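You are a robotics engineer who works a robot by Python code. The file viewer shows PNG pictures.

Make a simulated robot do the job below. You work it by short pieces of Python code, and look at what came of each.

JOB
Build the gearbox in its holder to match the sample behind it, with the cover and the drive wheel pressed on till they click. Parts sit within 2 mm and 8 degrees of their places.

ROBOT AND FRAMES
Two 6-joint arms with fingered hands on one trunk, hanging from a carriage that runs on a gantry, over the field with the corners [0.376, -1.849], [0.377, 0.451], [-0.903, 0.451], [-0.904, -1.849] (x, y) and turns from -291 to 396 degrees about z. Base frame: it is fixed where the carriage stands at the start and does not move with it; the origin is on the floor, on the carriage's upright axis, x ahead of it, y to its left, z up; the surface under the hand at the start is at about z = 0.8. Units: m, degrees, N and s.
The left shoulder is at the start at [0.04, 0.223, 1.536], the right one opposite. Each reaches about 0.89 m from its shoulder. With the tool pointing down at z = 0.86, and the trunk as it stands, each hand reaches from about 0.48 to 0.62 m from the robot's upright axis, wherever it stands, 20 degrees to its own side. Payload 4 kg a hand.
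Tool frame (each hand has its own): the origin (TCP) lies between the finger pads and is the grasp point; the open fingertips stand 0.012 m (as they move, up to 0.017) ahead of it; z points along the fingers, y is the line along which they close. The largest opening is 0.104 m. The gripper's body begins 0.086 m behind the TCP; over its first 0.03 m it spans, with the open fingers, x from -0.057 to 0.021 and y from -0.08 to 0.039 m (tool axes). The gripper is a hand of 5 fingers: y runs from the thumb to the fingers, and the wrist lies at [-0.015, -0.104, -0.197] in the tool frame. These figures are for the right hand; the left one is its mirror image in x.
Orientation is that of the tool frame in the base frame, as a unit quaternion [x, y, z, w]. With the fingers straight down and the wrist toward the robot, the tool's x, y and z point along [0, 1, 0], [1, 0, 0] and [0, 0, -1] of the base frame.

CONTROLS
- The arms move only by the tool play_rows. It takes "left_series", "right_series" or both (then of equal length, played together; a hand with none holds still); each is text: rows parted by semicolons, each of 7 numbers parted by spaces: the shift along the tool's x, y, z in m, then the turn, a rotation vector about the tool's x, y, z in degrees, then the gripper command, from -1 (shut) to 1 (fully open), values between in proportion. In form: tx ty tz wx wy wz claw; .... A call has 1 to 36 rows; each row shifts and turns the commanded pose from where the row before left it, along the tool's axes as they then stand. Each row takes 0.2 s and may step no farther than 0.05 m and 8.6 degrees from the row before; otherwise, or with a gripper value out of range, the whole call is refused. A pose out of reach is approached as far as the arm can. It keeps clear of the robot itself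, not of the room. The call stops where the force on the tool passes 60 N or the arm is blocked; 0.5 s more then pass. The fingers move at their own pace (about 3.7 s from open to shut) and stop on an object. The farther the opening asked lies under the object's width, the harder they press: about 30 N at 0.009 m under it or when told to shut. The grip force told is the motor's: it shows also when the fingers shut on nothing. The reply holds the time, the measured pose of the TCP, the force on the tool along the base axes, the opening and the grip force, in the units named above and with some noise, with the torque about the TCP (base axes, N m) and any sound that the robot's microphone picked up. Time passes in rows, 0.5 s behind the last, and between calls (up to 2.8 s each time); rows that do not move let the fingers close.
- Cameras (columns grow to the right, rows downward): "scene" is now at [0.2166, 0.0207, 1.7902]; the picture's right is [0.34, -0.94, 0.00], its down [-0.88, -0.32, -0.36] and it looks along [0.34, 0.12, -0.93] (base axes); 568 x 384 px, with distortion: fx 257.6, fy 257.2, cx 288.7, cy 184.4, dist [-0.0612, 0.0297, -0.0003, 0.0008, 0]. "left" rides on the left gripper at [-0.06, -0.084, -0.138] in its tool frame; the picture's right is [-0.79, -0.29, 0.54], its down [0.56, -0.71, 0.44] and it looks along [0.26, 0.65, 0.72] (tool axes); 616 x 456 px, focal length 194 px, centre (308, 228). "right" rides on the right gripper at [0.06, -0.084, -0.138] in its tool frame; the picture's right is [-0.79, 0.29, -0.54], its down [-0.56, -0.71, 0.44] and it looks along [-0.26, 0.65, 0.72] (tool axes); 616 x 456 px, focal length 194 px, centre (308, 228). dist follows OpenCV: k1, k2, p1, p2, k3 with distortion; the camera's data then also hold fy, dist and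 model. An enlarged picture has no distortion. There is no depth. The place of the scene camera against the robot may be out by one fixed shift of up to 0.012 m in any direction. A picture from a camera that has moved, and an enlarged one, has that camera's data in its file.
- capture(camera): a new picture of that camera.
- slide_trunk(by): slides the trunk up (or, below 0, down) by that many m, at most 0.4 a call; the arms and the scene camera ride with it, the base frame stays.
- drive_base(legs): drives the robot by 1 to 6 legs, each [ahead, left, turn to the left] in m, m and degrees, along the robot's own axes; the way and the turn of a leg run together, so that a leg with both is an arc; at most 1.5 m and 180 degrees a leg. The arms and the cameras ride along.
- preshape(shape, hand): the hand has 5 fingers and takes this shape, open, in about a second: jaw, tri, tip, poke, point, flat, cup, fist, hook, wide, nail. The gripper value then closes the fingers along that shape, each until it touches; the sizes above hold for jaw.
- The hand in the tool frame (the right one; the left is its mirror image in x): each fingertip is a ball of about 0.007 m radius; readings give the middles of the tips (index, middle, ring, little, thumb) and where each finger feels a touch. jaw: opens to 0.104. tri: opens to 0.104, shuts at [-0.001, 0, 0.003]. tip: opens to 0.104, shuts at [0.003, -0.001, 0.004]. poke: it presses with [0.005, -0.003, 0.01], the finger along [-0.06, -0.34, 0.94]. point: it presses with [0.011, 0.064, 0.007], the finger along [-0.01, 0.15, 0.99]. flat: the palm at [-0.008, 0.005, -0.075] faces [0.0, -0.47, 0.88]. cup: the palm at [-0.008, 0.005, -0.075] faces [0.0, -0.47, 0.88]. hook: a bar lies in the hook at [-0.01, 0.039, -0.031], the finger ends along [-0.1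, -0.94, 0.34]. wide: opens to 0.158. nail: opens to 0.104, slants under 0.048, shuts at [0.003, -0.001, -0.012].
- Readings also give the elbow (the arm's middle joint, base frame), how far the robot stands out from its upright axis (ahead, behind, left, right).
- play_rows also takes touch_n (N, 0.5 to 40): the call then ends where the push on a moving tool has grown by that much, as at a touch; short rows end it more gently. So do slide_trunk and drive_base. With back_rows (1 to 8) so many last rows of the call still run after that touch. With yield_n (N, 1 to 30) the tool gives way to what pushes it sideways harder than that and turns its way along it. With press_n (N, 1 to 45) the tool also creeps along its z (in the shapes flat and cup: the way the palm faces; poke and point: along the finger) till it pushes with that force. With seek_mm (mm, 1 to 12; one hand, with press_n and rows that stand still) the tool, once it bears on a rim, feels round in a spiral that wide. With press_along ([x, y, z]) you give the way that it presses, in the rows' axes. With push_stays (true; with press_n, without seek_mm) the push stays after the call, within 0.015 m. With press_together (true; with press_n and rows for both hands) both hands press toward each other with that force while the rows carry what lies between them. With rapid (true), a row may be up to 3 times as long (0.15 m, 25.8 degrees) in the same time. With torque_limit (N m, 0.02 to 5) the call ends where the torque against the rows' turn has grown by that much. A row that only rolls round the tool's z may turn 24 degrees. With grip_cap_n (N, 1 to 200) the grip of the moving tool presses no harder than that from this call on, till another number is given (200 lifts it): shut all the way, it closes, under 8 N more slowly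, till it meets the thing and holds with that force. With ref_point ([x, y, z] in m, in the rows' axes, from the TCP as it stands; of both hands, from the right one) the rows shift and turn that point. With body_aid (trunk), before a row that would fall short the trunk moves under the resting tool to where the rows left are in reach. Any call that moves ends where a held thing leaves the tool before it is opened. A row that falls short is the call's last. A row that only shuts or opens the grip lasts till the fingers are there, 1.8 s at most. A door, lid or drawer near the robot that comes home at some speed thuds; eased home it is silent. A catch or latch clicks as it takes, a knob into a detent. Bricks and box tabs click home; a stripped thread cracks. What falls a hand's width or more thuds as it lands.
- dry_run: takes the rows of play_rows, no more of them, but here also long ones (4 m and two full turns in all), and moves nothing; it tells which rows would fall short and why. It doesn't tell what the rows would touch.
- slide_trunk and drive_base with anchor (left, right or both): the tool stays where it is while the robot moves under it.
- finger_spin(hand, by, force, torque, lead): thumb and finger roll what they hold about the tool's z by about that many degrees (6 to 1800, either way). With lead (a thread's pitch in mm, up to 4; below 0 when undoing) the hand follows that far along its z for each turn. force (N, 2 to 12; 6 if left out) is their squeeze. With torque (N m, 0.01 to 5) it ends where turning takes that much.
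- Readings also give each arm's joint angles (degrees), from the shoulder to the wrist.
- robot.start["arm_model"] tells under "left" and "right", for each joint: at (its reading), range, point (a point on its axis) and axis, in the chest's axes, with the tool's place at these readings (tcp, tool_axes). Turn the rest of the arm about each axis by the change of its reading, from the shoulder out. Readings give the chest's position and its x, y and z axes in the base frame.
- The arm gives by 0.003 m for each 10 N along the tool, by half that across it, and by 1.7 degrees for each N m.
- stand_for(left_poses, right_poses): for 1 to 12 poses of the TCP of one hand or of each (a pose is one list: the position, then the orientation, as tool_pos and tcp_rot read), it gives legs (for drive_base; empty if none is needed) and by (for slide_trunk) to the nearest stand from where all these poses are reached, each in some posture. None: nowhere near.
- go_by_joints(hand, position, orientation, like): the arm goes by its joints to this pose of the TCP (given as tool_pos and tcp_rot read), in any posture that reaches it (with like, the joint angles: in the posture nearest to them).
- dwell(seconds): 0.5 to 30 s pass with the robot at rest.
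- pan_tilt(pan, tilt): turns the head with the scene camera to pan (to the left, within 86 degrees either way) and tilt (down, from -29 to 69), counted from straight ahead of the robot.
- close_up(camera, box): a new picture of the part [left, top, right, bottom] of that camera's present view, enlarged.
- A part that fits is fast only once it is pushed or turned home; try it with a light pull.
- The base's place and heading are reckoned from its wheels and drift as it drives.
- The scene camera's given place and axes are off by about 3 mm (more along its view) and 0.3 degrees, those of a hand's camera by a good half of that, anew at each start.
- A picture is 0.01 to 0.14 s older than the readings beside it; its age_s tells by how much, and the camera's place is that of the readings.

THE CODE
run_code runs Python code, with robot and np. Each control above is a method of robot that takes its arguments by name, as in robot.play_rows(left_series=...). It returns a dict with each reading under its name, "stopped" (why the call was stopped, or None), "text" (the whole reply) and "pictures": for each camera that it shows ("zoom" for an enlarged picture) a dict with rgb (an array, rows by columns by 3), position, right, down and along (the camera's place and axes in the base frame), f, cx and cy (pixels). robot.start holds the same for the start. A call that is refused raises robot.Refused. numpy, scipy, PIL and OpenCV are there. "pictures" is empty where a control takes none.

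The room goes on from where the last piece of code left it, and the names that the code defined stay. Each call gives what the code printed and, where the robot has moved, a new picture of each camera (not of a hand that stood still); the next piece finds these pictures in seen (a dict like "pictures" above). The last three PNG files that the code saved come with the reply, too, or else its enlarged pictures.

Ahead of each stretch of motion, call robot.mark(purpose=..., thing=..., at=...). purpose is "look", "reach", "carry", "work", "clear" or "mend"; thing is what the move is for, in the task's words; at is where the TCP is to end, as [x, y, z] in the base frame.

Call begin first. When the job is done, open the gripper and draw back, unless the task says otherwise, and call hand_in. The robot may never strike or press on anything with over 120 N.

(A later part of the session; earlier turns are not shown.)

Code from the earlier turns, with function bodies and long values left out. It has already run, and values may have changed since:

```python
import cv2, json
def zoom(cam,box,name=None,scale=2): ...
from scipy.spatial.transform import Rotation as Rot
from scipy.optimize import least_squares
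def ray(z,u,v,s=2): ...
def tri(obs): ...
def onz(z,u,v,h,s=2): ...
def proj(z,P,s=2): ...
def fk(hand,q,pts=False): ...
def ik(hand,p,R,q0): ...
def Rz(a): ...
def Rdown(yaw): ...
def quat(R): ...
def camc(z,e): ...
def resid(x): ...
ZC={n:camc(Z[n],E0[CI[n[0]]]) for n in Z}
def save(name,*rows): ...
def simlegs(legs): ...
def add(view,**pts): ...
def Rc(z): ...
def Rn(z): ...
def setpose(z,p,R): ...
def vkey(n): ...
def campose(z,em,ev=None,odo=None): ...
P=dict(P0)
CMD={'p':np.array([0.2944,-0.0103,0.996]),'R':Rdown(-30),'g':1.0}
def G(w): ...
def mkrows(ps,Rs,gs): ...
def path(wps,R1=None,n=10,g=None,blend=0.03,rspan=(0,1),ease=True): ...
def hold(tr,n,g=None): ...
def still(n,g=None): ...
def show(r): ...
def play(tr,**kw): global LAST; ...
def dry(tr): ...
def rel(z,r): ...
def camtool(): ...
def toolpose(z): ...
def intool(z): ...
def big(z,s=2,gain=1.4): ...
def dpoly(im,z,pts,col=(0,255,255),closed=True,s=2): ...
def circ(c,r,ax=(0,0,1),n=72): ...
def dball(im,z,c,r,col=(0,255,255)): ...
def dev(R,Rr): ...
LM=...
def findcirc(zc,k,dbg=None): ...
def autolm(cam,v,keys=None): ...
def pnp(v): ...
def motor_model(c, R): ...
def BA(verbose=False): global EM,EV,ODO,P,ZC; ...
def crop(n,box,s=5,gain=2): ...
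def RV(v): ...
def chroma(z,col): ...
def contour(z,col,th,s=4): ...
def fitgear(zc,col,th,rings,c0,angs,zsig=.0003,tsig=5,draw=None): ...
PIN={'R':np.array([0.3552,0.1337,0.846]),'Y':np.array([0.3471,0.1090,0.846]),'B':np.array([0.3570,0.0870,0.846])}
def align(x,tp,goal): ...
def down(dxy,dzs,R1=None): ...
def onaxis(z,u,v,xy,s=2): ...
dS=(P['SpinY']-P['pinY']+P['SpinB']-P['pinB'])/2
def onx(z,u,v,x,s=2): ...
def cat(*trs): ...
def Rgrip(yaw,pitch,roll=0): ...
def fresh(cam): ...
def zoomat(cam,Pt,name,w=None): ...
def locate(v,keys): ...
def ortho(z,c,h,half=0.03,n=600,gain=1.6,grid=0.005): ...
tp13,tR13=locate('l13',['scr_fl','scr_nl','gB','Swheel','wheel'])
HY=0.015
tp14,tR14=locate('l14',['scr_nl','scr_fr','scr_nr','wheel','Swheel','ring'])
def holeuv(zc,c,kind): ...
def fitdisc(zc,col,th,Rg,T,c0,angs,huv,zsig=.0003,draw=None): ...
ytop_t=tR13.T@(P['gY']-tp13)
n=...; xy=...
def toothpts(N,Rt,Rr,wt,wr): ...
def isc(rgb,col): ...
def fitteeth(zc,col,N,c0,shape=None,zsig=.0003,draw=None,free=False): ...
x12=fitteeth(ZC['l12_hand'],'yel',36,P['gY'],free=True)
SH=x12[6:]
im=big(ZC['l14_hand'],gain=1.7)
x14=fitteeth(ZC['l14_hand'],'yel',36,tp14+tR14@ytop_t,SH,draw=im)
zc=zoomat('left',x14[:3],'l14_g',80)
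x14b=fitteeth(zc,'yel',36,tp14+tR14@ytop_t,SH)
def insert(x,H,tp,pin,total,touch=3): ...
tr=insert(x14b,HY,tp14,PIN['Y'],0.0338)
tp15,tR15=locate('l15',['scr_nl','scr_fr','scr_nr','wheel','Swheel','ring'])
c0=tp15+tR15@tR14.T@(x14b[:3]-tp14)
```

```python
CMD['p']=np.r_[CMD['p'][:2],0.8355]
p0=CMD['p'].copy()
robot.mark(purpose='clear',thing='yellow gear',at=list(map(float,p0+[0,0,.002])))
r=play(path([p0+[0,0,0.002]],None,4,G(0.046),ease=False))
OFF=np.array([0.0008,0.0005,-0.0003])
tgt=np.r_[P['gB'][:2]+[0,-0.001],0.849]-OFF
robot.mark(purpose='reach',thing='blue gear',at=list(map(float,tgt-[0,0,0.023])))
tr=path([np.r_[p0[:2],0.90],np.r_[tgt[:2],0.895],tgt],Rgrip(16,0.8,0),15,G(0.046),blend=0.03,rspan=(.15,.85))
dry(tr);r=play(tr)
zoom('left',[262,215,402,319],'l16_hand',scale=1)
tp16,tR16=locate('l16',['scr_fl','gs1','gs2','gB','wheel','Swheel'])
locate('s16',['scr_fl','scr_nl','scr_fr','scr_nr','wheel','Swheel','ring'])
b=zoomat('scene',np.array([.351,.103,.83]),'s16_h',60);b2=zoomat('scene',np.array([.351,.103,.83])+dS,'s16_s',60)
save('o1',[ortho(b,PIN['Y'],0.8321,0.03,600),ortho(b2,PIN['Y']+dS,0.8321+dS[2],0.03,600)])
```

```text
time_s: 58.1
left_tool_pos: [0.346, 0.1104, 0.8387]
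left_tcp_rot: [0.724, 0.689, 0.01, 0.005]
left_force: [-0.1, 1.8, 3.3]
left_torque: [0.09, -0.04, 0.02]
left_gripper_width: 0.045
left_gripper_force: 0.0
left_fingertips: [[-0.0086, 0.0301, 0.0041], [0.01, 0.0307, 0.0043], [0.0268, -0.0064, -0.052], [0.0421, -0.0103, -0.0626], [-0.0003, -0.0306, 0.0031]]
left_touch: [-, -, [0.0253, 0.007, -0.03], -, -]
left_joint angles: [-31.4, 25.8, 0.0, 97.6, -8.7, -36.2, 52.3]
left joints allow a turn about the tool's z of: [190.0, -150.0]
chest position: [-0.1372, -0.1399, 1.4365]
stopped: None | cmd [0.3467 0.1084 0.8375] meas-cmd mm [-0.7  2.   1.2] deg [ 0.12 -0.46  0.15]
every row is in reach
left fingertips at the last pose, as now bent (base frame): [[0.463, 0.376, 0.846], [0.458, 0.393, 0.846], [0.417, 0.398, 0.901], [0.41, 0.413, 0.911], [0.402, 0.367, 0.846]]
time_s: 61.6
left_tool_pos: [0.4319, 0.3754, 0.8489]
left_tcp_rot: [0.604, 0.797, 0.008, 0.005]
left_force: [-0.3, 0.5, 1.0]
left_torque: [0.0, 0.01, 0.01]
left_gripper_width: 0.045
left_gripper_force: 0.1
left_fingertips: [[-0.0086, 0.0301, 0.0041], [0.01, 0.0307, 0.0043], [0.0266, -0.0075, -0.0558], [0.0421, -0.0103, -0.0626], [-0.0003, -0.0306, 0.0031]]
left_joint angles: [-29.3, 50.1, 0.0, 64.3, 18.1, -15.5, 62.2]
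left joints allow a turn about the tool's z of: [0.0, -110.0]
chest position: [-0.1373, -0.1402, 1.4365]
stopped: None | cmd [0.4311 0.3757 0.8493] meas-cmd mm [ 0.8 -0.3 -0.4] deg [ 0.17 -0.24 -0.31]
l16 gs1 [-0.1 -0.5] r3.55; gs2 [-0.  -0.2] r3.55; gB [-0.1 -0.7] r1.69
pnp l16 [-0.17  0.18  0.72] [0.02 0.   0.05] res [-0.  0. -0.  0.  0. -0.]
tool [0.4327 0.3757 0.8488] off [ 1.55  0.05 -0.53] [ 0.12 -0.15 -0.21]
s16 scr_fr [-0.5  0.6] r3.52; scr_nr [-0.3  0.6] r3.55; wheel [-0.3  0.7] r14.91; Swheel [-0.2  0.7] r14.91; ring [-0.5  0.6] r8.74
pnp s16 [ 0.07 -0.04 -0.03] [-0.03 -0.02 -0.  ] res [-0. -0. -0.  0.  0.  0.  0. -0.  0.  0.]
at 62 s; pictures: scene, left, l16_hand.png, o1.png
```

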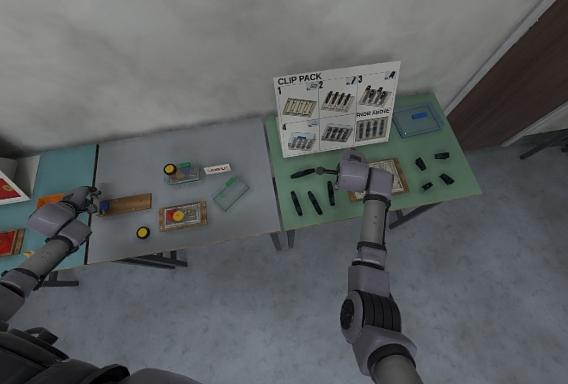

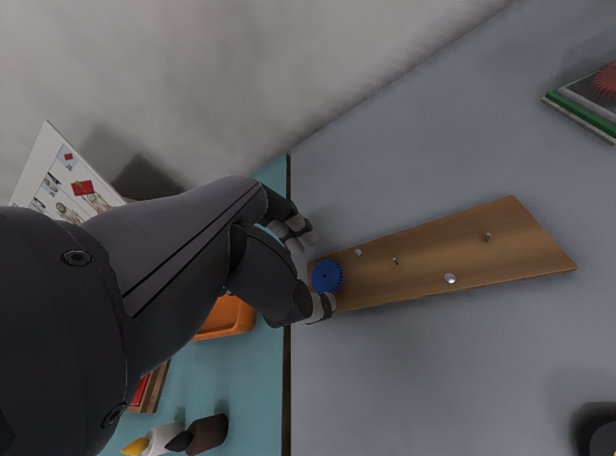

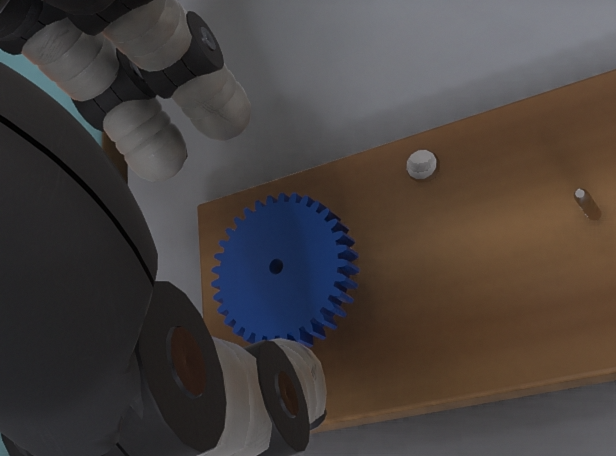

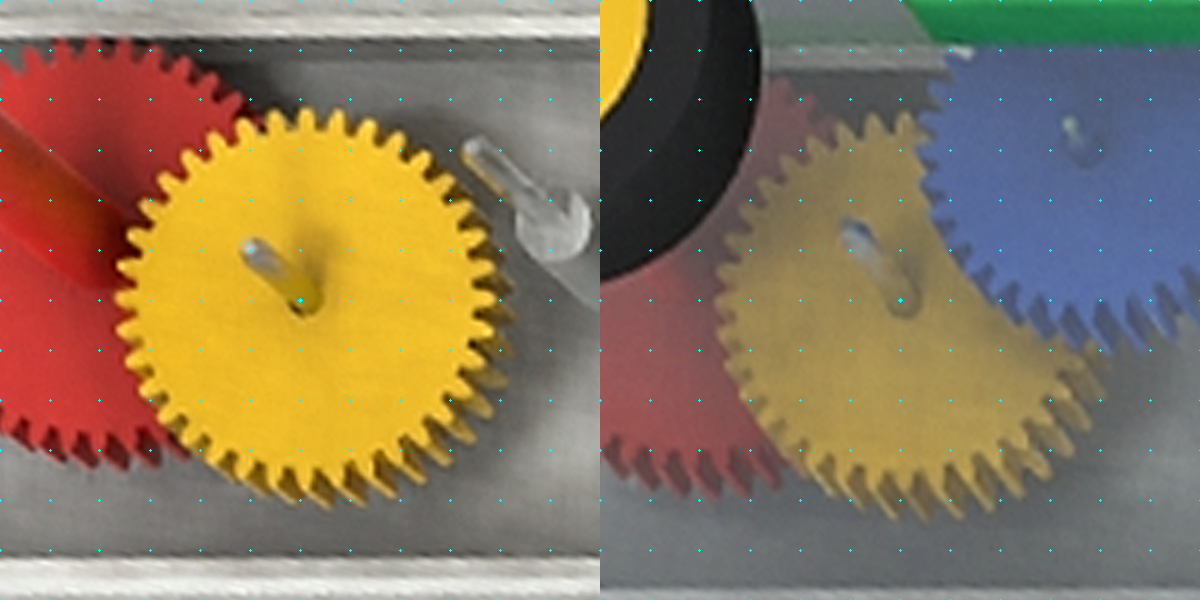

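```python
x16=fitteeth(ZC['l16_hand'],'blue',32,P['gB'],free=True);SHB=x16[6:]
R1=CMD['R']
tgt=(x16[:3]-[0,0,0.0028])-R1@np.array([0.0003,-0.0005,0.0035])-(tp16-CMD['p'])-[0,0,.0004]
robot.mark(purpose='reach',thing='blue gear',at=list(map(float,tgt)))
r=play(hold(path([tgt],R1,5,G(0.040)),4,-1),grip_cap_n=12)
zoom('left',[262,215,402,319],'l17_hand',scale=1)
tp17,tR17=locate('l17',['gs1','gs2','wheel','Swheel'])
x17=fitteeth(ZC['l17_hand'],'blue',32,P['gB'],SHB)
```

```text
hole [0.432  0.3772 0.8252] 1.69 1.0
centre [0.4319 0.3771 0.8252] lean [0.16 0.14] +- [0.12 0.11] shape [-0.    2.18  0.52  1.08  1.69] n 200 med 0.12
time_s: 65.0
left_tool_pos: [0.4316, 0.377, 0.8261]
left_tcp_rot: [0.603, 0.798, 0.008, 0.005]
left_force: [0.4, -0.9, 0.1]
left_mean force: [0.18, -0.06, -0.05]
left_torque: [-0.01, 0.03, 0.0]
left_gripper_width: 0.0223
left_gripper_force: 10.4
left_fingertips: [[-0.0072, 0.0177, 0.004], [0.0101, 0.0168, 0.0035], [0.0272, -0.0057, -0.0642], [0.042, -0.0082, -0.0694], [0.0008, -0.0209, 0.0025]]
left_touch: [[-0.0057, 0.0141, 0.0049], [0.006, 0.0135, 0.0029], -, -, [-0.0014, -0.0163, 0.0028]]
left_joint angles: [-23.6, 46.6, 0.0, 58.5, 22.7, -14.3, 52.1]
left joints allow a turn about the tool's z of: [0.0, -100.0]
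chest position: [-0.1373, -0.1402, 1.4365]
stopped: None | cmd [0.4309 0.3769 0.8261] meas-cmd mm [0.7 0.1 0. ] deg [ 0.17 -0.24 -0.15]
l17 gs1 [-1.5 -0.5] r3.56; gs2 [-1.3 -0.3] r3.55
pnp l17 [0.93 0.26 0.43] [ 0.03 -0.07 -0.01] res [-0. -0. -0.  0.]
tool [0.4326 0.3778 0.8265] off [1.75 0.82 0.47] [ 0.13 -0.19 -0.11]
hole [0.4319 0.3767 0.8252] 1.67 1.0
centre [0.4317 0.3765 0.8256] lean [ 1.02 -2.97] +- [0.16 0.14] shape [-0.    2.18  0.52  1.08  1.7 ] n 125 med 0.12
at 65 s; pictures: scene, left, l17_hand.png
```

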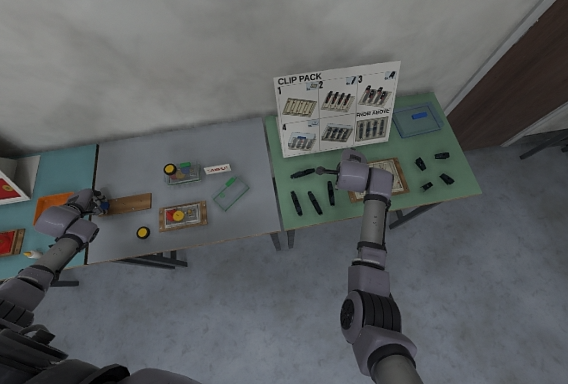

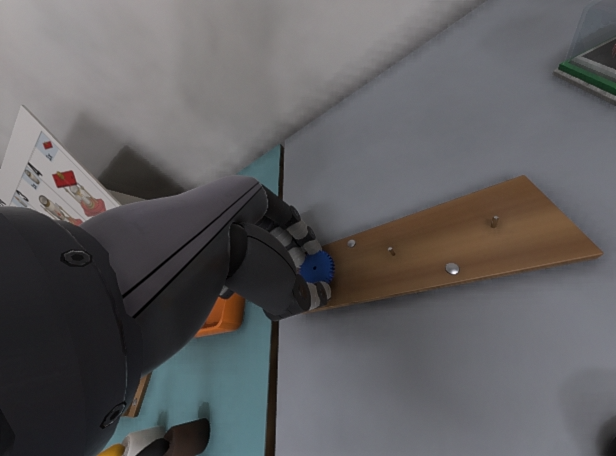

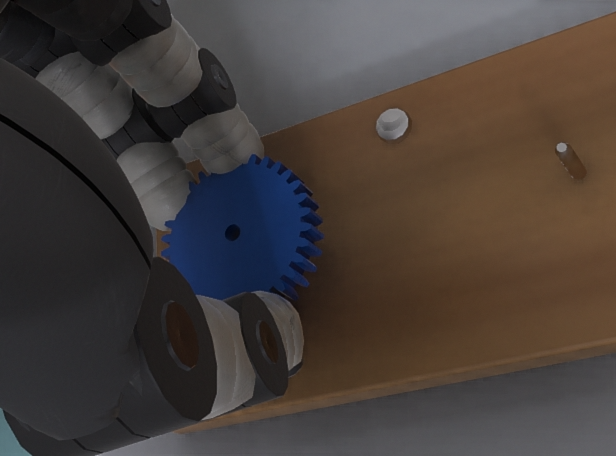

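```python
for k,uv in(('Y',(251,247)),('B',(472,146))):
    Q=np.r_[PIN['Y'][:2]+[(300-uv[1])*1e-4,(300-uv[0])*1e-4],0.8321];print(k,onz(ZC['s16_h'],*proj(ZC['s16_h'],Q),0.846)-PIN[k])
HB=0.0168
PINB=PIN['B']+[0.0003,-0.0005,0]
axb=np.array([x17[3],x17[4],1]);blu_t=tR17.T@(x17[:3]-HB*axb-tp17)
R1=Rz(-13)@Rot.from_rotvec(np.cross(axb,[0,0,1])).as_matrix()@CMD['R'];OFF=np.array([0.0007,0.0001,0.0002])
p0=CMD['p'].copy();tgt=PINB+[0,0,0.0035]-R1@blu_t-OFF
robot.mark(purpose='carry',thing='blue gear',at=list(map(float,tgt-[0,0,0.024])))
tr=path([p0+[0,0,0.072],np.r_[tgt[:2],0.90],tgt],R1,19,-1,blend=0.03,rspan=(0.1,0.85))
print(np.round((np.array(tr[0][:4])-p0)*1000,1),np.round((np.array(tr[0][-7:])-tgt)*1000,1));dry(tr)
r=play(tr)
zoom('left',[262,215,402,319],'l18_hand',scale=.3)
tp18,tR18=locate('l18',['scr_fl','scr_nl','scr_fr','scr_nr','wheel','Swheel','ring'])
c0=tp18+tR18@tR17.T@(x17[:3]-tp17);n='l18_hand'
im=big(ZC[n],gain=1.7);x18=fitteeth(ZC[n],'blue',32,c0,SHB,zsig=.0005,draw=im)
for c,hb in((PIN['Y']+[.0003,-.0005,0],.8321),(PINB,.8245)):
    for h,rr in((c[2],.0008),(hb,.0015),(hb,.004),(.8092,.004)): dpoly(im,ZC[n],circ(np.r_[c[:2],h],rr),(0,255,0))
save('o1',[cv2.resize(im[200:700,260:1160],None,fx=1.5,fy=1.5,interpolation=cv2.INTER_CUBIC)])
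```

```text
Y [ 0.0006 -0.0007  0.    ]
B [ 0.0006 -0.0004 -0.    ]
[[ 0.   0.   7.4]
 [ 0.   0.  19. ]
 [ 0.   0.  34.4]
 [-0.3 -1.2 53. ]] [[18.  71.3 32.6]
 [12.2 48.3 32.7]
 [ 6.9 27.5 32.8]
 [ 2.4  9.6 30. ]
 [ 0.   0.2 19. ]
 [ 0.   0.   7.4]
 [ 0.   0.   0. ]]
every row is in reach
left fingertips at the last pose, as now bent (base frame): [[0.376, 0.081, 0.864], [0.373, 0.098, 0.864], [0.349, 0.118, 0.93], [0.345, 0.133, 0.933], [0.337, 0.086, 0.864]]
time_s: 69.3
left_tool_pos: [0.3573, 0.0881, 0.8668]
left_tcp_rot: [0.687, 0.726, -0.013, 0.026]
left_force: [0.0, -0.2, 0.5]
left_torque: [-0.03, -0.02, -0.01]
left_gripper_width: 0.0203
left_gripper_force: 12.2
left_fingertips: [[-0.0075, 0.0184, 0.0044], [0.0098, 0.0157, 0.0041], [0.0272, -0.0062, -0.0645], [0.0432, -0.0071, -0.0709], [0.0008, -0.0209, 0.0025]]
left_touch: [[-0.0064, 0.0136, 0.0037], [0.0055, 0.0122, 0.0042], -, -, [-0.0013, -0.016, 0.0032]]
left_joint angles: [-30.3, 25.7, 0.0, 103.2, -7.7, -43.4, 57.6]
left joints allow a turn about the tool's z of: [170.0, -120.0]
chest position: [-0.1373, -0.1401, 1.4365]
stopped: None | cmd [0.3578 0.0875 0.867 ] meas-cmd mm [-0.5  0.6 -0.2] deg [-0.05 -0.01  0.14]
l18 scr_fr [-1.2 -0.7] r3.56; scr_nr [-1.1 -0.7] r3.56; wheel [-0.9 -1. ] r14.83; ring [-1.2 -0.5] r8.65
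pnp l18 [0.7  0.55 0.21] [ 0.03 -0.08  0.04] res [-0.  0. -0. -0.  0.  0.  0. -0.]
tool [0.3587 0.0885 0.8673] off [0.83 0.95 0.39] [-0.03 -0.09  0.08]
hole [0.3574 0.0867 0.8665] 1.59 1.0
centre [0.3577 0.087  0.8658] lean [ 0.42 -0.44] +- [0.18 0.16] shape [-0.01  2.18  0.52  1.07  1.71] n 118 med 0.11
at 69 s; pictures: scene, left, l18_hand.png, o1.png
```

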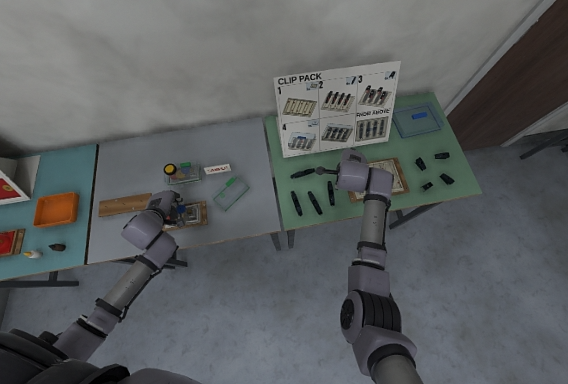

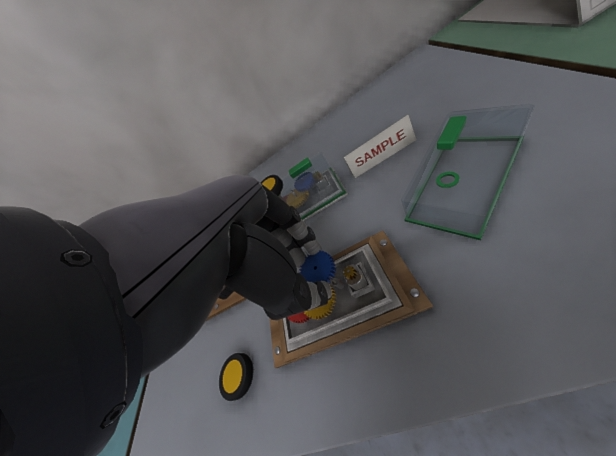

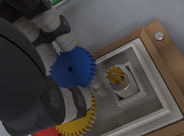

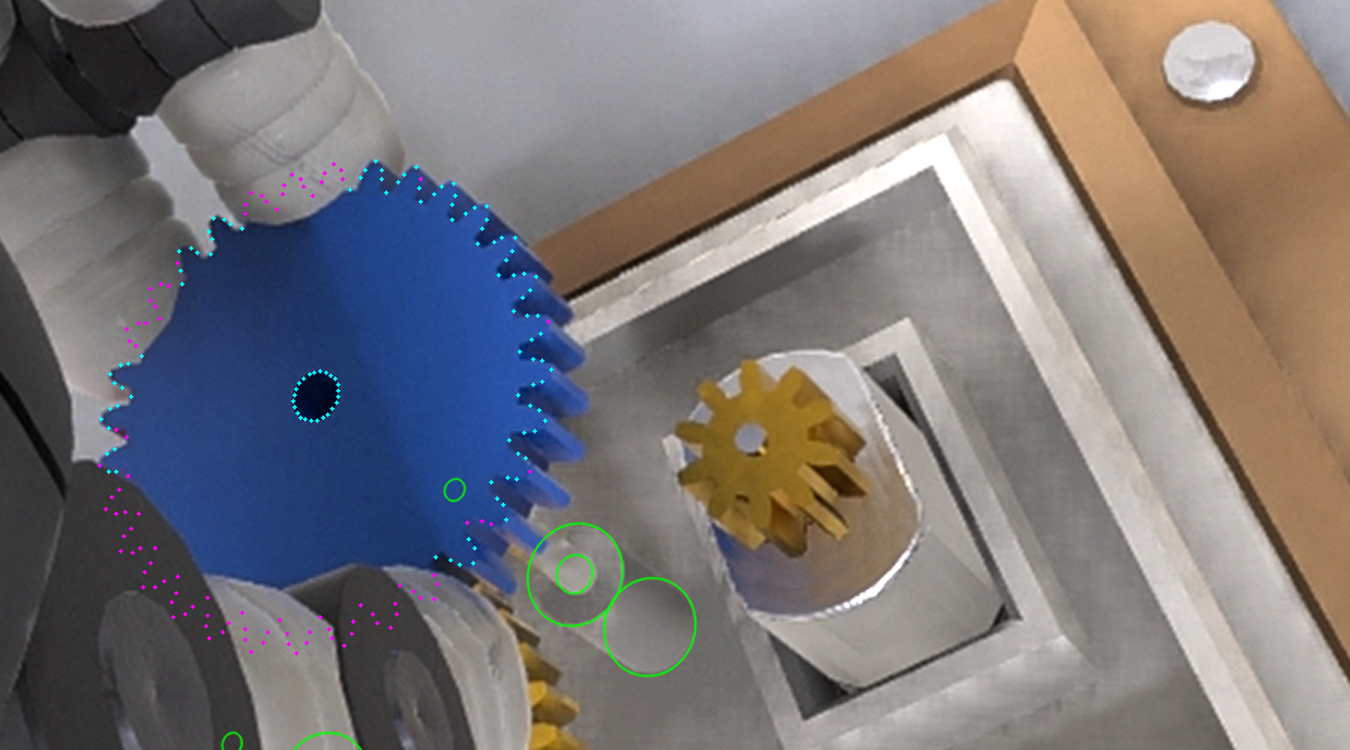

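```python
f3=lambda u,v:onz(ZC['l18_hand'],260+u/1.5,200+v/1.5,0.843)
tips=np.array([f3(*p) for p in[(677,431),(704,381),(750,361),(794,371),(683,479)]])[:,:2]
s=least_squares(lambda a:np.linalg.norm(tips-a,axis=1)-.006,f3(757,444)[:2]);mc=s.x
ang=np.degrees(np.arctan2(*(tips-mc).T[::-1]));to_b=np.degrees(np.arctan2(*(PINB[:2]-mc)[::-1]))
a=np.angle(np.mean(np.exp(2j*np.pi*(ang-to_b)/36)))/2/np.pi   # pinion tooth offset in pitches
want=(to_b+180)+(0.5-a)*11.25
dyaw=(want-np.degrees(x18[5])+5.625)%11.25-5.625;print(mc,a,dyaw)
ax=np.array([x18[3],x18[4],1]);Q=Rz(dyaw)@Rot.from_rotvec(np.cross(ax,[0,0,1])).as_matrix()
t0=CMD['p']+(PINB+[0,0,.002]-Q@(x18[:3]-HB*ax-tp18))-tp18;R1=Q@CMD['R']
dz=np.cumsum([1,1,1,1,1,1.5,2.5,4,4,2.5,1.5,1.3,1])/1000
tr=cat(path([t0],R1,2,-1),([t0+[-0.0004*d/dz[-1],-0.0002*d/dz[-1],-d] for d in dz],[R1]*len(dz),[-1]*len(dz)))
robot.mark(purpose='carry',thing='blue gear',at=list(map(float,tr[0][-1])))
r=play(tr,touch_n=3)
zoom('left',[262,215,402,319],'l19_hand',scale=1.5)
tp19,tR19=locate('l19',['scr_fl','scr_nl','scr_fr','scr_nr','wheel','Swheel','ring'])
c0=tp19+tR19@tR18.T@(x18[:3]-tp18);print(c0)
```

```text
[0.3518 0.0655] 0.4161065049169849 -3.7744791831256634
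time_s: 72.6
left_tool_pos: [0.3583, 0.0867, 0.8436]
left_tcp_rot: [0.712, 0.702, -0.015, 0.033]
left_force: [-0.3, 0.1, 0.8]
left_torque: [0.0, -0.03, 0.0]
left_gripper_width: 0.0212
left_gripper_force: 11.7
left_fingertips: [[-0.0071, 0.0175, 0.0039], [0.0098, 0.0157, 0.0041], [0.0272, -0.0062, -0.0645], [0.0432, -0.0071, -0.0709], [0.0008, -0.0209, 0.0025]]
left_touch: [[-0.0058, 0.014, 0.0044], [0.0055, 0.0135, 0.0042], -, -, [-0.0009, -0.0161, 0.0036]]
left_joint angles: [-29.1, 24.5, 0.0, 98.0, -6.3, -36.7, 52.8]
left joints allow a turn about the tool's z of: [190.0, -150.0]
chest position: [-0.1374, -0.1402, 1.4365]
stopped: None | cmd [0.3571 0.0867 0.8426] meas-cmd mm [ 1.2 -0.   1. ] deg [-0.27 -0.12 -0.05]
l19 scr_nl [-0.7 -0.6] r3.61; scr_fr [-0.6 -1.2] r3.59; scr_nr [-0.8 -1. ] r3.59; wheel [-0.4 -0.5] r14.86; ring [-0.5 -1.6] r8.75
pnp l19 [ 0.96  0.58 -0.71] [ 0.09 -0.01  0.12] res [-0. -1. -0.  0.  0. -0.  0.  1. -0.  0.]
tool [0.3582 0.0874 0.8435] off [1.11 0.68 0.93] [-0.21 -0.01 -0.04]
[0.3572 0.086  0.8421]
at 73 s; pictures: scene, left, l19_hand.png
```

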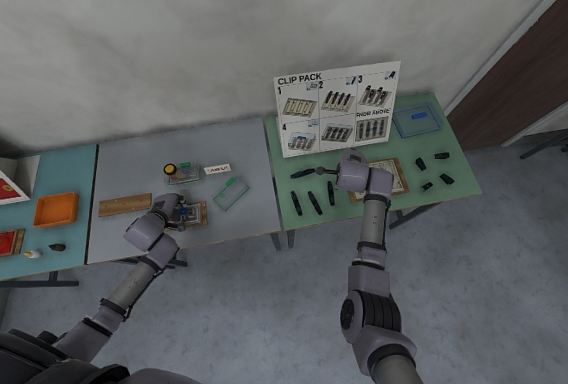

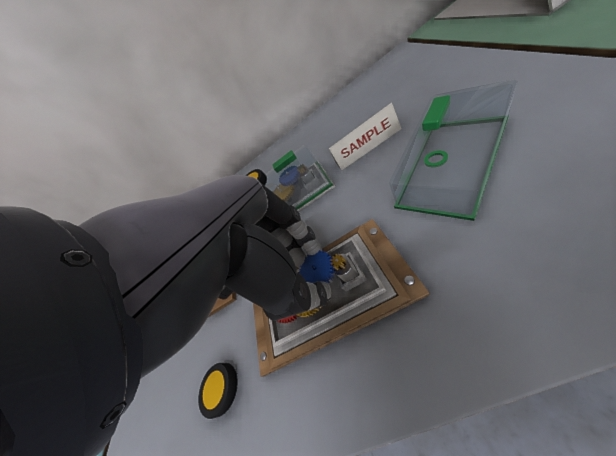

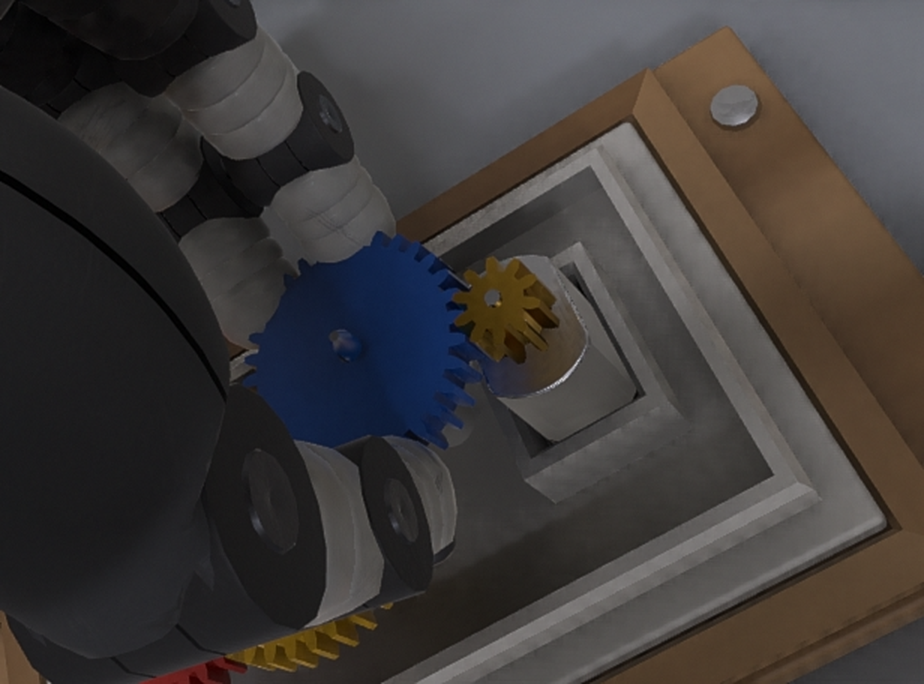

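```python
print({k:P[k] for k in('cov_nl','cov_fl','ring','base_nl','base_nr','base_fl','base_fr','wall_i_nl','wall_i_nr')})
T0=P['cov_nl'][2];e=P['cov_fl']-P['cov_nl'];cyaw=np.degrees(np.arctan2(e[1],e[0]));print(np.linalg.norm(e),cyaw)
nr,err=tri([(ZC['s2_cover'],1099,417),(ZC['l2_cover'],1034,279),(ZC['s_cover'],967,472)]);e2=P['cov_nl']-nr;print(nr,err,np.linalg.norm(e2),np.degrees(np.arctan2(-e2[0],e2[1])))
cyaw=np.degrees(np.arctan2(-e2[0],e2[1]));CC=np.r_[((P['cov_fl']+nr)/2)[:2],T0];print('centre',CC,'ring in cover',Rz(-cyaw)@(P['ring']-CC))
HC=np.mean([P[k] for k in('base_nl','base_nr','base_fl','base_fr')],0);print('housing',HC,P['pinR']-HC)
def rect(c,R,a,b,h): return np.array([c+R@np.array([sx*a,sy*b,h]) for sx,sy in((1,1),(1,-1),(-1,-1),(-1,1))])
zc=zoomat('left',CC+[0,0,.02],'l19_cov',220);im=big(zc,gain=1.5)
for a,b,h in((.0332,.061,0),(.0332,.061,.003),(.0325,.0603,.040)): dpoly(im,zc,rect(CC,Rz(cyaw),a,b,h))
save('o1',[im[:,250:1000]])
```

```text
{'cov_nl': array([ 0.3431, -0.047 ,  0.8003]), 'cov_fl': array([ 0.3962, -0.0069,  0.8003]), 'ring': array([ 0.3908, -0.05  ,  0.8402]), 'base_nl': array([0.3172, 0.166 , 0.8086]), 'base_nr': array([0.3171, 0.0401, 0.8086]), 'base_fl': array([0.3871, 0.1662, 0.8086]), 'base_fr': array([0.3872, 0.0401, 0.8086]), 'wall_i_nl': array([0.326 , 0.1575, 0.8163]), 'wall_i_nr': array([0.3259, 0.0488, 0.8164])}
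0.06656940268654914 37.03293139580654
[ 0.4176 -0.1452  0.8005] [0.6, 0.1, 0.5] 0.12322732488374454 37.19817831189837
centre [ 0.4069 -0.076   0.8003] ring in cover [0.0029 0.0305 0.0399]
housing [0.3521 0.1031 0.8086] [0.0031 0.0303 0.0374]
at 73 s; pictures: o1.png
```

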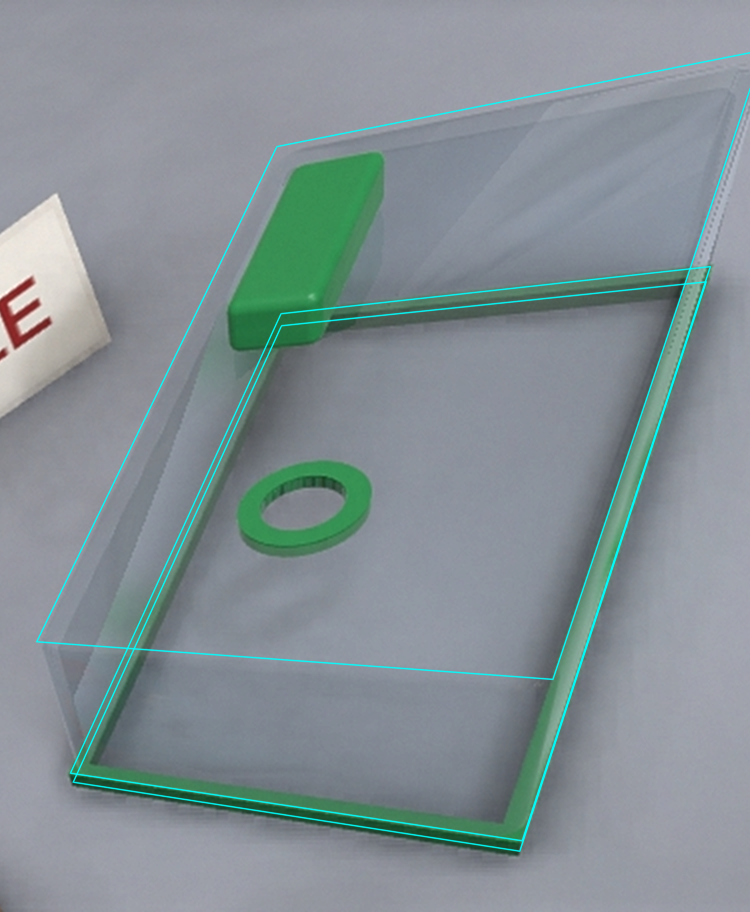

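```python
CC=np.array([0.4068,-0.0758,T0]);cyaw=37.1
p0=CMD['p'].copy()
robot.mark(purpose='clear',thing='blue gear',at=list(map(float,p0+[0,0,.001])))
r=play(path([p0+[0,0,0.001]],None,3,G(0.042),ease=False))
OFF=np.array([0.001,0.0003,0.0004])
tgt=CC+[0,0,0.0352]-OFF
robot.mark(purpose='reach',thing='cover',at=list(map(float,tgt)))
tr=path([np.r_[p0[:2],0.888],np.r_[tgt[:2],0.888],tgt],Rgrip(cyaw,0.5,0),16,G(0.084),blend=0.03,rspan=(.12,.8))
dry(tr);r=play(tr)
tp20,tR20=locate('l20',['scr_fl','scr_nl','scr_fr','scr_nr','Swheel','ring'])
locate('s20',['scr_fl','scr_nl','gs1','gs2','wheel','Swheel'])
print('cover in tool',tR20.T@(CC-tp20))
b=zoomat('scene',np.array([.38,.03,.83]),'s20_h',120);save('o1',[big(b,1.5)])
```

```text
time_s: 74.5
left_tool_pos: [0.3573, 0.0866, 0.8429]
left_tcp_rot: [0.712, 0.702, -0.015, 0.033]
left_force: [0.6, -0.2, 1.0]
left_torque: [0.02, 0.0, 0.01]
left_gripper_width: 0.0415
left_gripper_force: 0.1
left_fingertips: [[-0.0076, 0.028, 0.0042], [0.0095, 0.0278, 0.0045], [0.0265, -0.0066, -0.0546], [0.0418, -0.0087, -0.0614], [0.0013, -0.031, 0.0029]]
left_joint angles: [-29.2, 24.6, 0.0, 98.2, -6.3, -36.8, 52.9]
left joints allow a turn about the tool's z of: [190.0, -140.0]
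chest position: [-0.1373, -0.1402, 1.4365]
stopped: None | cmd [0.3571 0.0867 0.8436] meas-cmd mm [ 0.2 -0.1 -0.7] deg [-0.27 -0.12 -0.05]
every row is in reach
left fingertips at the last pose, as now bent (base frame): [[0.433, -0.066, 0.832], [0.422, -0.051, 0.832], [0.384, -0.06, 0.89], [0.373, -0.048, 0.897], [0.381, -0.093, 0.832]]
time_s: 78.1
left_tool_pos: [0.4057, -0.0748, 0.8365]
left_tcp_rot: [0.445, 0.895, 0.004, 0.001]
left_force: [-0.9, 0.7, 0.1]
left_torque: [0.01, 0.0, 0.03]
left_gripper_width: 0.0859
left_gripper_force: 0.0
left_fingertips: [[-0.0097, 0.0498, 0.0043], [0.0109, 0.0493, 0.0038], [0.0265, -0.0066, -0.0546], [0.0418, -0.0087, -0.0614], [-0.0001, -0.0503, 0.0033]]
left_joint angles: [1.5, -4.8, 0.0, 75.3, -42.9, -66.5, 80.8]
left joints allow a turn about the tool's z of: [230.0, -100.0]
chest position: [-0.1374, -0.1402, 1.4365]
stopped: None | cmd [ 0.4058 -0.0761  0.8351] meas-cmd mm [-0.1  1.3  1.4] deg [0.06 0.09 0.03]
l20 scr_nr [-1.5  2.4] r3.58
pnp l20 [ 0.73 -0.39 -0.91] [-0.12 -0.07 -0.04] res [ 0. -0.]
tool [ 0.4068 -0.0732  0.8352] off [1.02 2.86 0.1 ] [-0.11  0.07 -0.03]
s20 scr_fl [-0.5  0.5] r3.58; gs1 [-0.6  0.5] r3.53; gs2 [-0.5  0.4] r3.52; wheel [-0.4  0.6] r14.91; Swheel [-0.2  0.6] r14.90
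pnp s20 [ 0.02 -0.07 -0.03] [-0.02 -0.01 -0.03] res [-0. -0. -0. -0. -0. -0.  0.  0.  0.  0.]
cover in tool [-0.002  -0.0018  0.0349]
at 78 s; pictures: scene, left, o1.png
```

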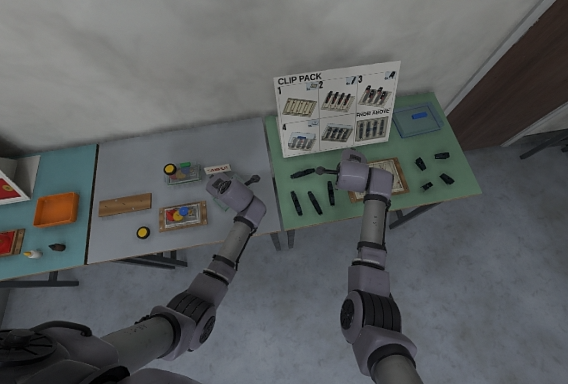

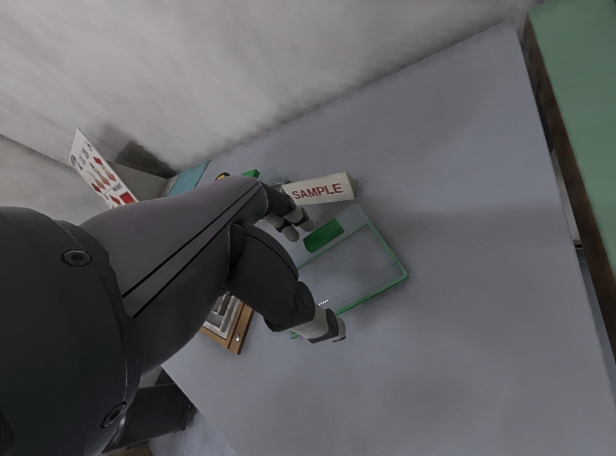

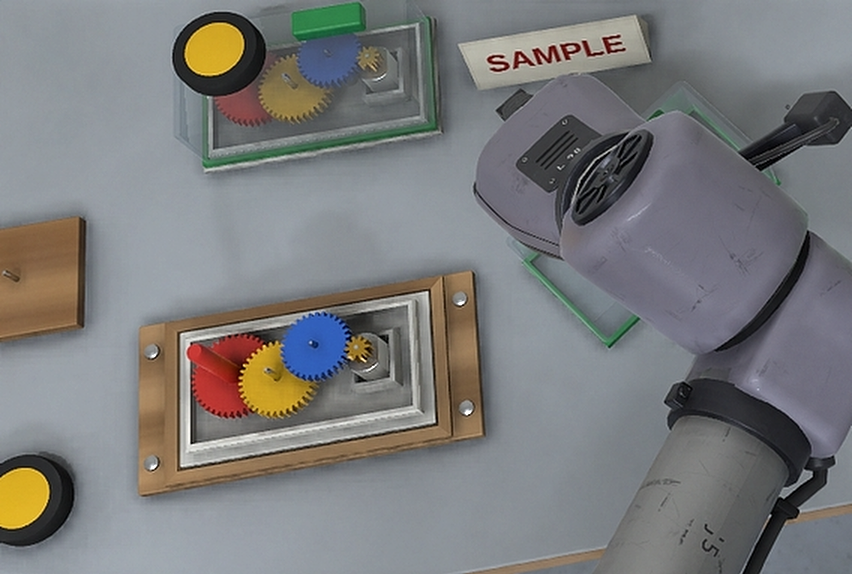

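```python
def fitedges(zs,segs,c0,R0_,feat,sig,wins=(6,3,2,2),step=.003,minstr=4,draw=None,sgn=True):
    # segs: (A,B,inward point) in the body frame; feat(z)->image that is high inside
    pts=[];dirs=[];ins=[]
    for A,B,I in segs:
        A,B,I=map(np.array,(A,B,I));L=np.linalg.norm(B-A);k=max(2,int(L/step))
        for t in (np.arange(k)+.5)/k: pts.append(A+(B-A)*t);dirs.append((B-A)/L);ins.append(I)
    pts,dirs,ins=map(np.array,(pts,dirs,ins));F=[cv2.GaussianBlur(feat(z).astype('f4'),(0,0),.6) for z in zs]
    def model(x,z):
        R=Rot.from_rotvec(x[3:]).as_matrix()@R0_;c=c0+x[:3];uv=proj(z,c+pts@R.T,1);tg=proj(z,c+(pts+1e-4*dirs)@R.T,1)-uv;o=proj(z,c+(pts+1e-4*ins)@R.T,1)-uv
        nn=np.c_[tg[:,1],-tg[:,0]];nn*=np.sign((nn*o).sum(1))[:,None];return uv,nn/np.linalg.norm(nn,axis=1)[:,None]
    x=np.zeros(6)
    for w in wins:
        M=[]
        for z,f_ in zip(zs,F):
            smp=lambda uv:cv2.remap(f_,(uv[...,0]-.5).astype('f4'),(uv[...,1]-.5).astype('f4'),cv2.INTER_CUBIC,borderMode=cv2.BORDER_REPLICATE)
            uv,nn=model(x,z);ts=np.linspace(-w,w,41);pr=uv[:,None]+ts[None,:,None]*nn[:,None]
            g=smp(pr+.5*nn[:,None])-smp(pr-.5*nn[:,None]);j=g.argmax(1);H,W=f_.shape
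            M.append((pr[np.arange(len(uv)),j],nn,(j>0)&(j<40)&(g.max(1)>minstr)&(uv[:,0]>2)&(uv[:,1]>2)&(uv[:,0]<W-2)&(uv[:,1]<H-2)))
        def f(y): return np.r_[np.concatenate([((model(y,z)[0]-e)*nn).sum(1)[ok]/.4 for z,(e,nn,ok) in zip(zs,M)]),y/sig]
        s=least_squares(f,x,x_scale=[1e-3]*3+[.02]*3,loss='cauchy',max_nfev=15);x=s.x
    sd=np.sqrt(np.diag(np.linalg.pinv(s.jac.T@s.jac)))
    print('shift mm',np.round(x[:3]*1000,2),'rot',np.round(np.degrees(x[3:]),2),'sd',np.round(sd[:3]*1000,2),np.round(np.degrees(sd[3:]),2),'n',[int(m[2].sum()) for m in M],'med',round(float(np.median(abs(s.fun[:-6]))*.4),2))
    if draw is not None:
        for (u,v),o in zip(model(x,zs[0])[0]*2,M[0][2]): cv2.circle(draw,(int(u),int(v)),1,(255,255,0) if o else (255,0,255),-1)
    return c0+x[:3],Rot.from_rotvec(x[3:]).as_matrix()@R0_
gray=lambda z:z['rgb'].astype('f4').mean(2)
wa,wb,wh=.0262,.05435,.0078
WALL=[([-wa,-wb,wh],[-wa,wb,wh],[-1,0,0]),([-wa,-wb,wh],[wa,-wb,wh],[0,-1,0]),([wa,-wb,wh],[wa,wb,wh],[1,0,0]),([-wa,wb,wh],[wa,wb,wh],[0,1,0])]
PL=np.r_[.002,.002,1e-6,1e-6,1e-6,.02]
b=zoomat('scene',HC,'s20_hh',70)
for n in('s_holder','s7_h','s16_h','s20_hh','l18_hand','l19_hand'):
    print(n,end=' ');hc,hR=fitedges([ZC[n]],WALL,HC,np.eye(3),gray,PL,wins=(4,2,2),minstr=3)
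zc=zoomat('left',CC+Rz(cyaw)@[0,-.02,.015],'l20_cov',170);im=big(zc,gain=1.5)
for a,b,h in((.0332,.0613,0),(.0332,.0613,.003)): dpoly(im,zc,rect(CC,Rz(cyaw),a,b,h))
save('o1',[im])
```

```text
s_holder shift mm [-0.26 -0.06  0.  ] rot [ 0.   -0.    0.01] sd [0.03 0.07 0.  ] [0.   0.   0.06] n [106] med 0.55
s7_h shift mm [-0.07  0.7   0.  ] rot [ 0.   -0.    0.44] sd [0.05 0.06 0.  ] [0.   0.   0.06] n [104] med 0.75
s16_h shift mm [ 0.06 -0.06  0.  ] rot [ 0.   -0.    0.07] sd [0.03 0.06 0.  ] [0.   0.   0.06] n [104] med 0.54
s20_hh shift mm [ 0.18 -0.13  0.  ] rot [ 0. -0.  0.] sd [0.04 0.06 0.  ] [0.   0.   0.07] n [98] med 0.38
l18_hand shift mm [-0.1  -0.44 -0.  ] rot [ 0.   -0.    0.06] sd [0.04 0.02 0.  ] [0.   0.   0.06] n [34] med 0.07
l19_hand shift mm [ 0.11 -0.35  0.  ] rot [-0.   -0.   -0.02] sd [0.03 0.02 0.  ] [0.   0.   0.05] n [38] med 0.08
at 78 s; pictures: o1.png
```

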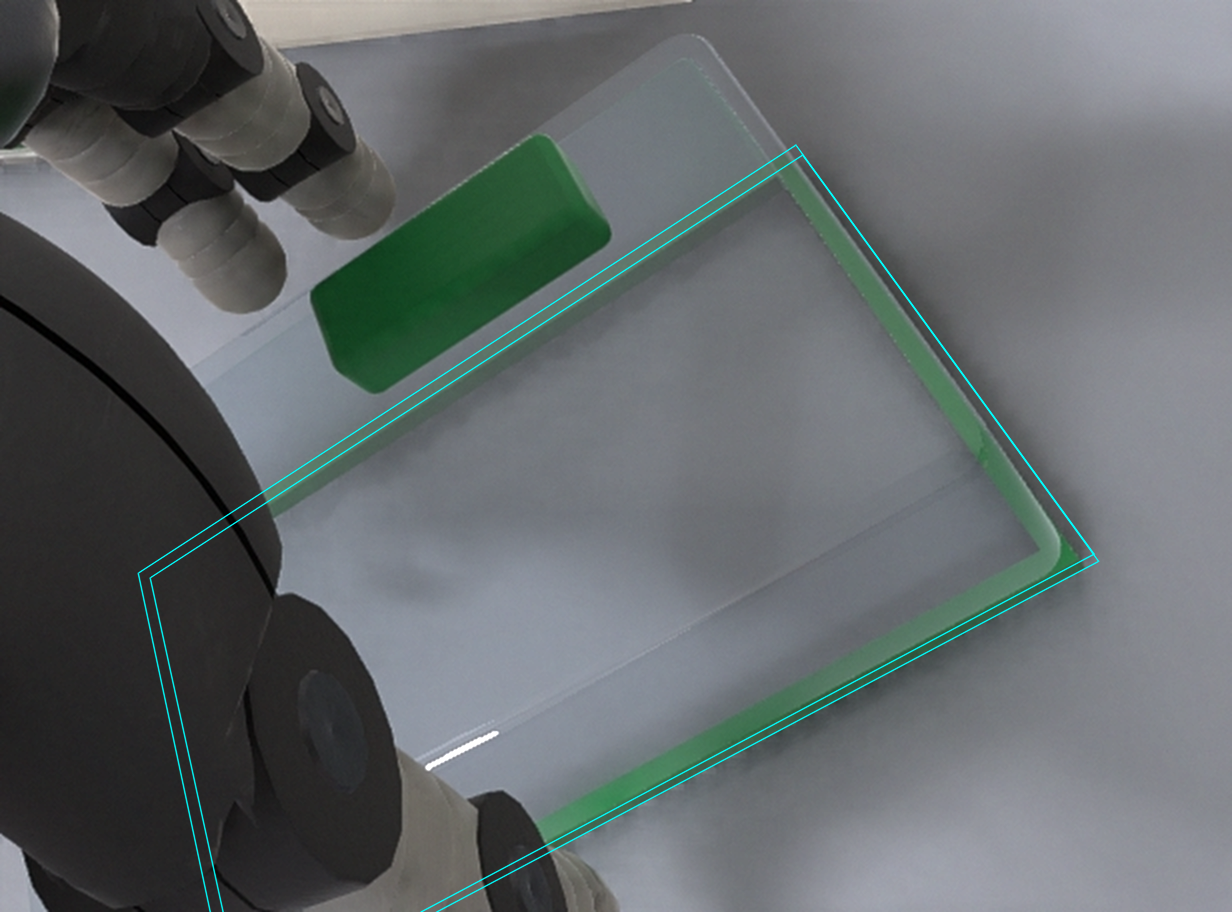

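```python
green=lambda z:(lambda a:100*(2*a[...,1]-a[...,0]-a[...,2])/(a.sum(2)+15))(z['rgb'].astype('f4'))
def bandsegs(cam,d):
    a,b,w,hb=d;S=[]
    for ax,half,oth in((0,a,b),(1,b,a)):
        for sg in(1,-1):
            for off,inw in((half,-sg),(half-w,sg)):
                outside=cam[ax]*sg>off;h=(0 if outside else hb) if off==half else (hb if outside else 0)
                A=np.zeros(3);B=np.zeros(3);I=np.zeros(3);A[ax]=B[ax]=sg*off;A[1-ax]=-.026 if ax else -.054;B[1-ax]=-A[1-ax];A[2]=B[2]=h;I[ax]=inw;S.append((A,B,I))
    return S
views=['l19_cov','l1_cover','l2_cover','l_cover','s_cover']
def bandpts(x,z):
    c=CC+x[:3];R=Rz(cyaw+np.degrees(x[3]));S=bandsegs(R.T@(z['position']-c),x[4:]);t=np.linspace(0,1,14)[:,None]
    p=np.concatenate([A+(B-A)*t for A,B,I in S]);d=np.concatenate([(B-A)+0*t for A,B,I in S]);i=np.concatenate([I+0*t for A,B,I in S])
    uv=proj(z,c+p@R.T,1);tg=proj(z,c+(p+1e-3*d)@R.T,1)-uv;o=proj(z,c+(p+1e-4*i)@R.T,1)-uv
    nn=np.c_[tg[:,1],-tg[:,0]];nn*=np.sign((nn*o).sum(1))[:,None];return uv,nn/np.linalg.norm(nn,axis=1)[:,None]
x=np.r_[0,0,0,0,.0332,.0613,.003,.003];GF={n:cv2.GaussianBlur(np.minimum(green(ZC[n]),14),(0,0),.6) for n in views}
for w in(3,2,1.5):
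    M={}
    for n in views:
        uv,nn=bandpts(x,ZC[n]);ts=np.linspace(-w,w,41);pr=uv[:,None]+ts[None,:,None]*nn[:,None]
        smp=lambda uv:cv2.remap(GF[n],(uv[...,0]-.5).astype('f4'),(uv[...,1]-.5).astype('f4'),cv2.INTER_CUBIC)
        g=smp(pr+.5*nn[:,None])-smp(pr-.5*nn[:,None]);j=g.argmax(1);M[n]=(pr[np.arange(len(uv)),j],nn,(j>0)&(j<40)&(g.max(1)>2))
    s=least_squares(lambda y:np.concatenate([((bandpts(y,ZC[n])[0]-M[n][0])*M[n][1]).sum(1)[M[n][2]]/.4 for n in views]),x,loss='cauchy',x_scale=1e-3);x=s.x
    print(np.round(x*1000,2),len(s.fun),np.median(abs(s.fun))*.4)
CD=x[4:].copy();CC=CC+x[:3];cyaw+=np.degrees(x[3]);print(CC,cyaw,Rz(-cyaw)@(P['ring']-CC))
gfeat=lambda z:np.minimum(green(z),14)
zb=zoomat('left',CC+Rz(cyaw)@[-.033,.04,0],'l20_covb',110)
im=big(ZC['l20_cov'],gain=1.5)
S=bandsegs(Rz(-cyaw)@(zb['position']-CC),CD)
c20,R20=fitedges([ZC['l20_cov'],zb],S,CC+Rz(cyaw)@[-.0005,.0015,0],Rz(cyaw),gfeat,np.r_[.002,.002,.002,.03,.03,.03],wins=(6,4,2,2),minstr=2,draw=im)
print('cover in tool',tR20.T@(c20-tp20))
```

```text
[-0.22  0.07 -0.16 -0.29 33.39 61.42  3.07  3.72] 513 0.2834390358511466
[-0.2   0.06 -0.19 -0.44 33.38 61.43  3.05  3.72] 508 0.26294574858401715
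[-0.2   0.06 -0.17 -0.46 33.39 61.43  3.07  3.7 ] 505 0.2633622146556308
[ 0.4066 -0.0757  0.8001] 37.073535195730315 [0.003  0.0301 0.0401]
shift mm [ 1.44  0.97 -2.73] rot [ 0.26 -1.03 -0.24] sd [0.06 0.07 0.18] [0.21 0.09 0.08] n [131, 24] med 0.25
cover in tool [-0.0004 -0.0007  0.0378]
at 78 s; pictures: 270_zoom.png
```

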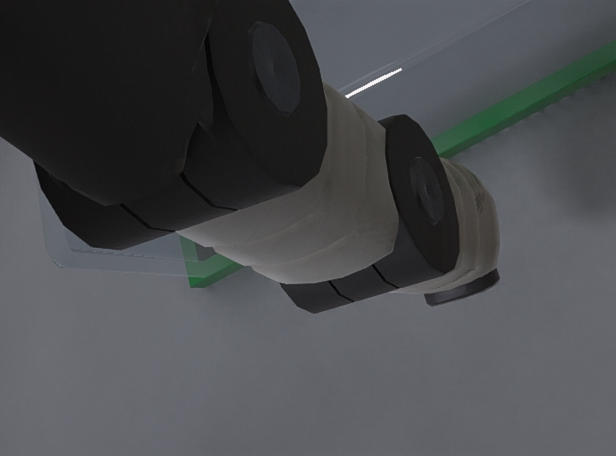

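```python
zs=zoomat('left',P['sign_bl']+[0,-.05,.015],'l20_sign',110)
tgt=CMD['p']+tR20@np.array([-0.0008,-0.0005,0.0015])
robot.mark(purpose='reach',thing='cover',at=list(map(float,tgt)))
r=play(hold(path([tgt],None,2,G(0.07)),4,-1),grip_cap_n=28)
fresh('left')
a=zoomat('left',CC+Rz(cyaw)@[0,-.02,.015],'l21_cov',170);b=zoomat('left',CC+Rz(cyaw)@[-.033,.04,0],'l21_covb',110);c=zoomat('left',P['sign_bl']+[0,-.05,.015],'l21_sign',110)
save('o1',[big(a,1),big(b,1)],[big(c,1),big(ZC['l20_sign'],1)])
```

```text
time_s: 81.2
left_tool_pos: [0.4042, -0.077, 0.8352]
left_tcp_rot: [0.445, 0.895, 0.004, 0.002]
left_force: [-1.2, 0.1, 0.1]
left_mean force: [-0.26, -0.2, -0.23]
left_torque: [0.01, 0.02, 0.03]
left_gripper_width: 0.0534
left_gripper_force: 27.0
left_fingertips: [[-0.0091, 0.0371, 0.0043], [0.0103, 0.0378, 0.0043], [0.0271, -0.0045, -0.0649], [0.0427, -0.0079, -0.0701], [0.0004, -0.0384, 0.0032]]
left_touch: [[-0.0089, 0.0326, 0.0038], [0.0101, 0.0335, 0.0039], -, -, [0.0018, -0.0334, 0.0029]]
left_joint angles: [1.6, -4.9, 0.0, 74.9, -43.1, -66.3, 81.0]
left joints allow a turn about the tool's z of: [230.0, -100.0]
chest position: [-0.1374, -0.1402, 1.4365]
stopped: None | cmd [ 0.4059 -0.077   0.8336] meas-cmd mm [-1.7  0.   1.6] deg [ 0.01 -0.01  0.03]
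at 81 s; pictures: scene, left, o1.png
```

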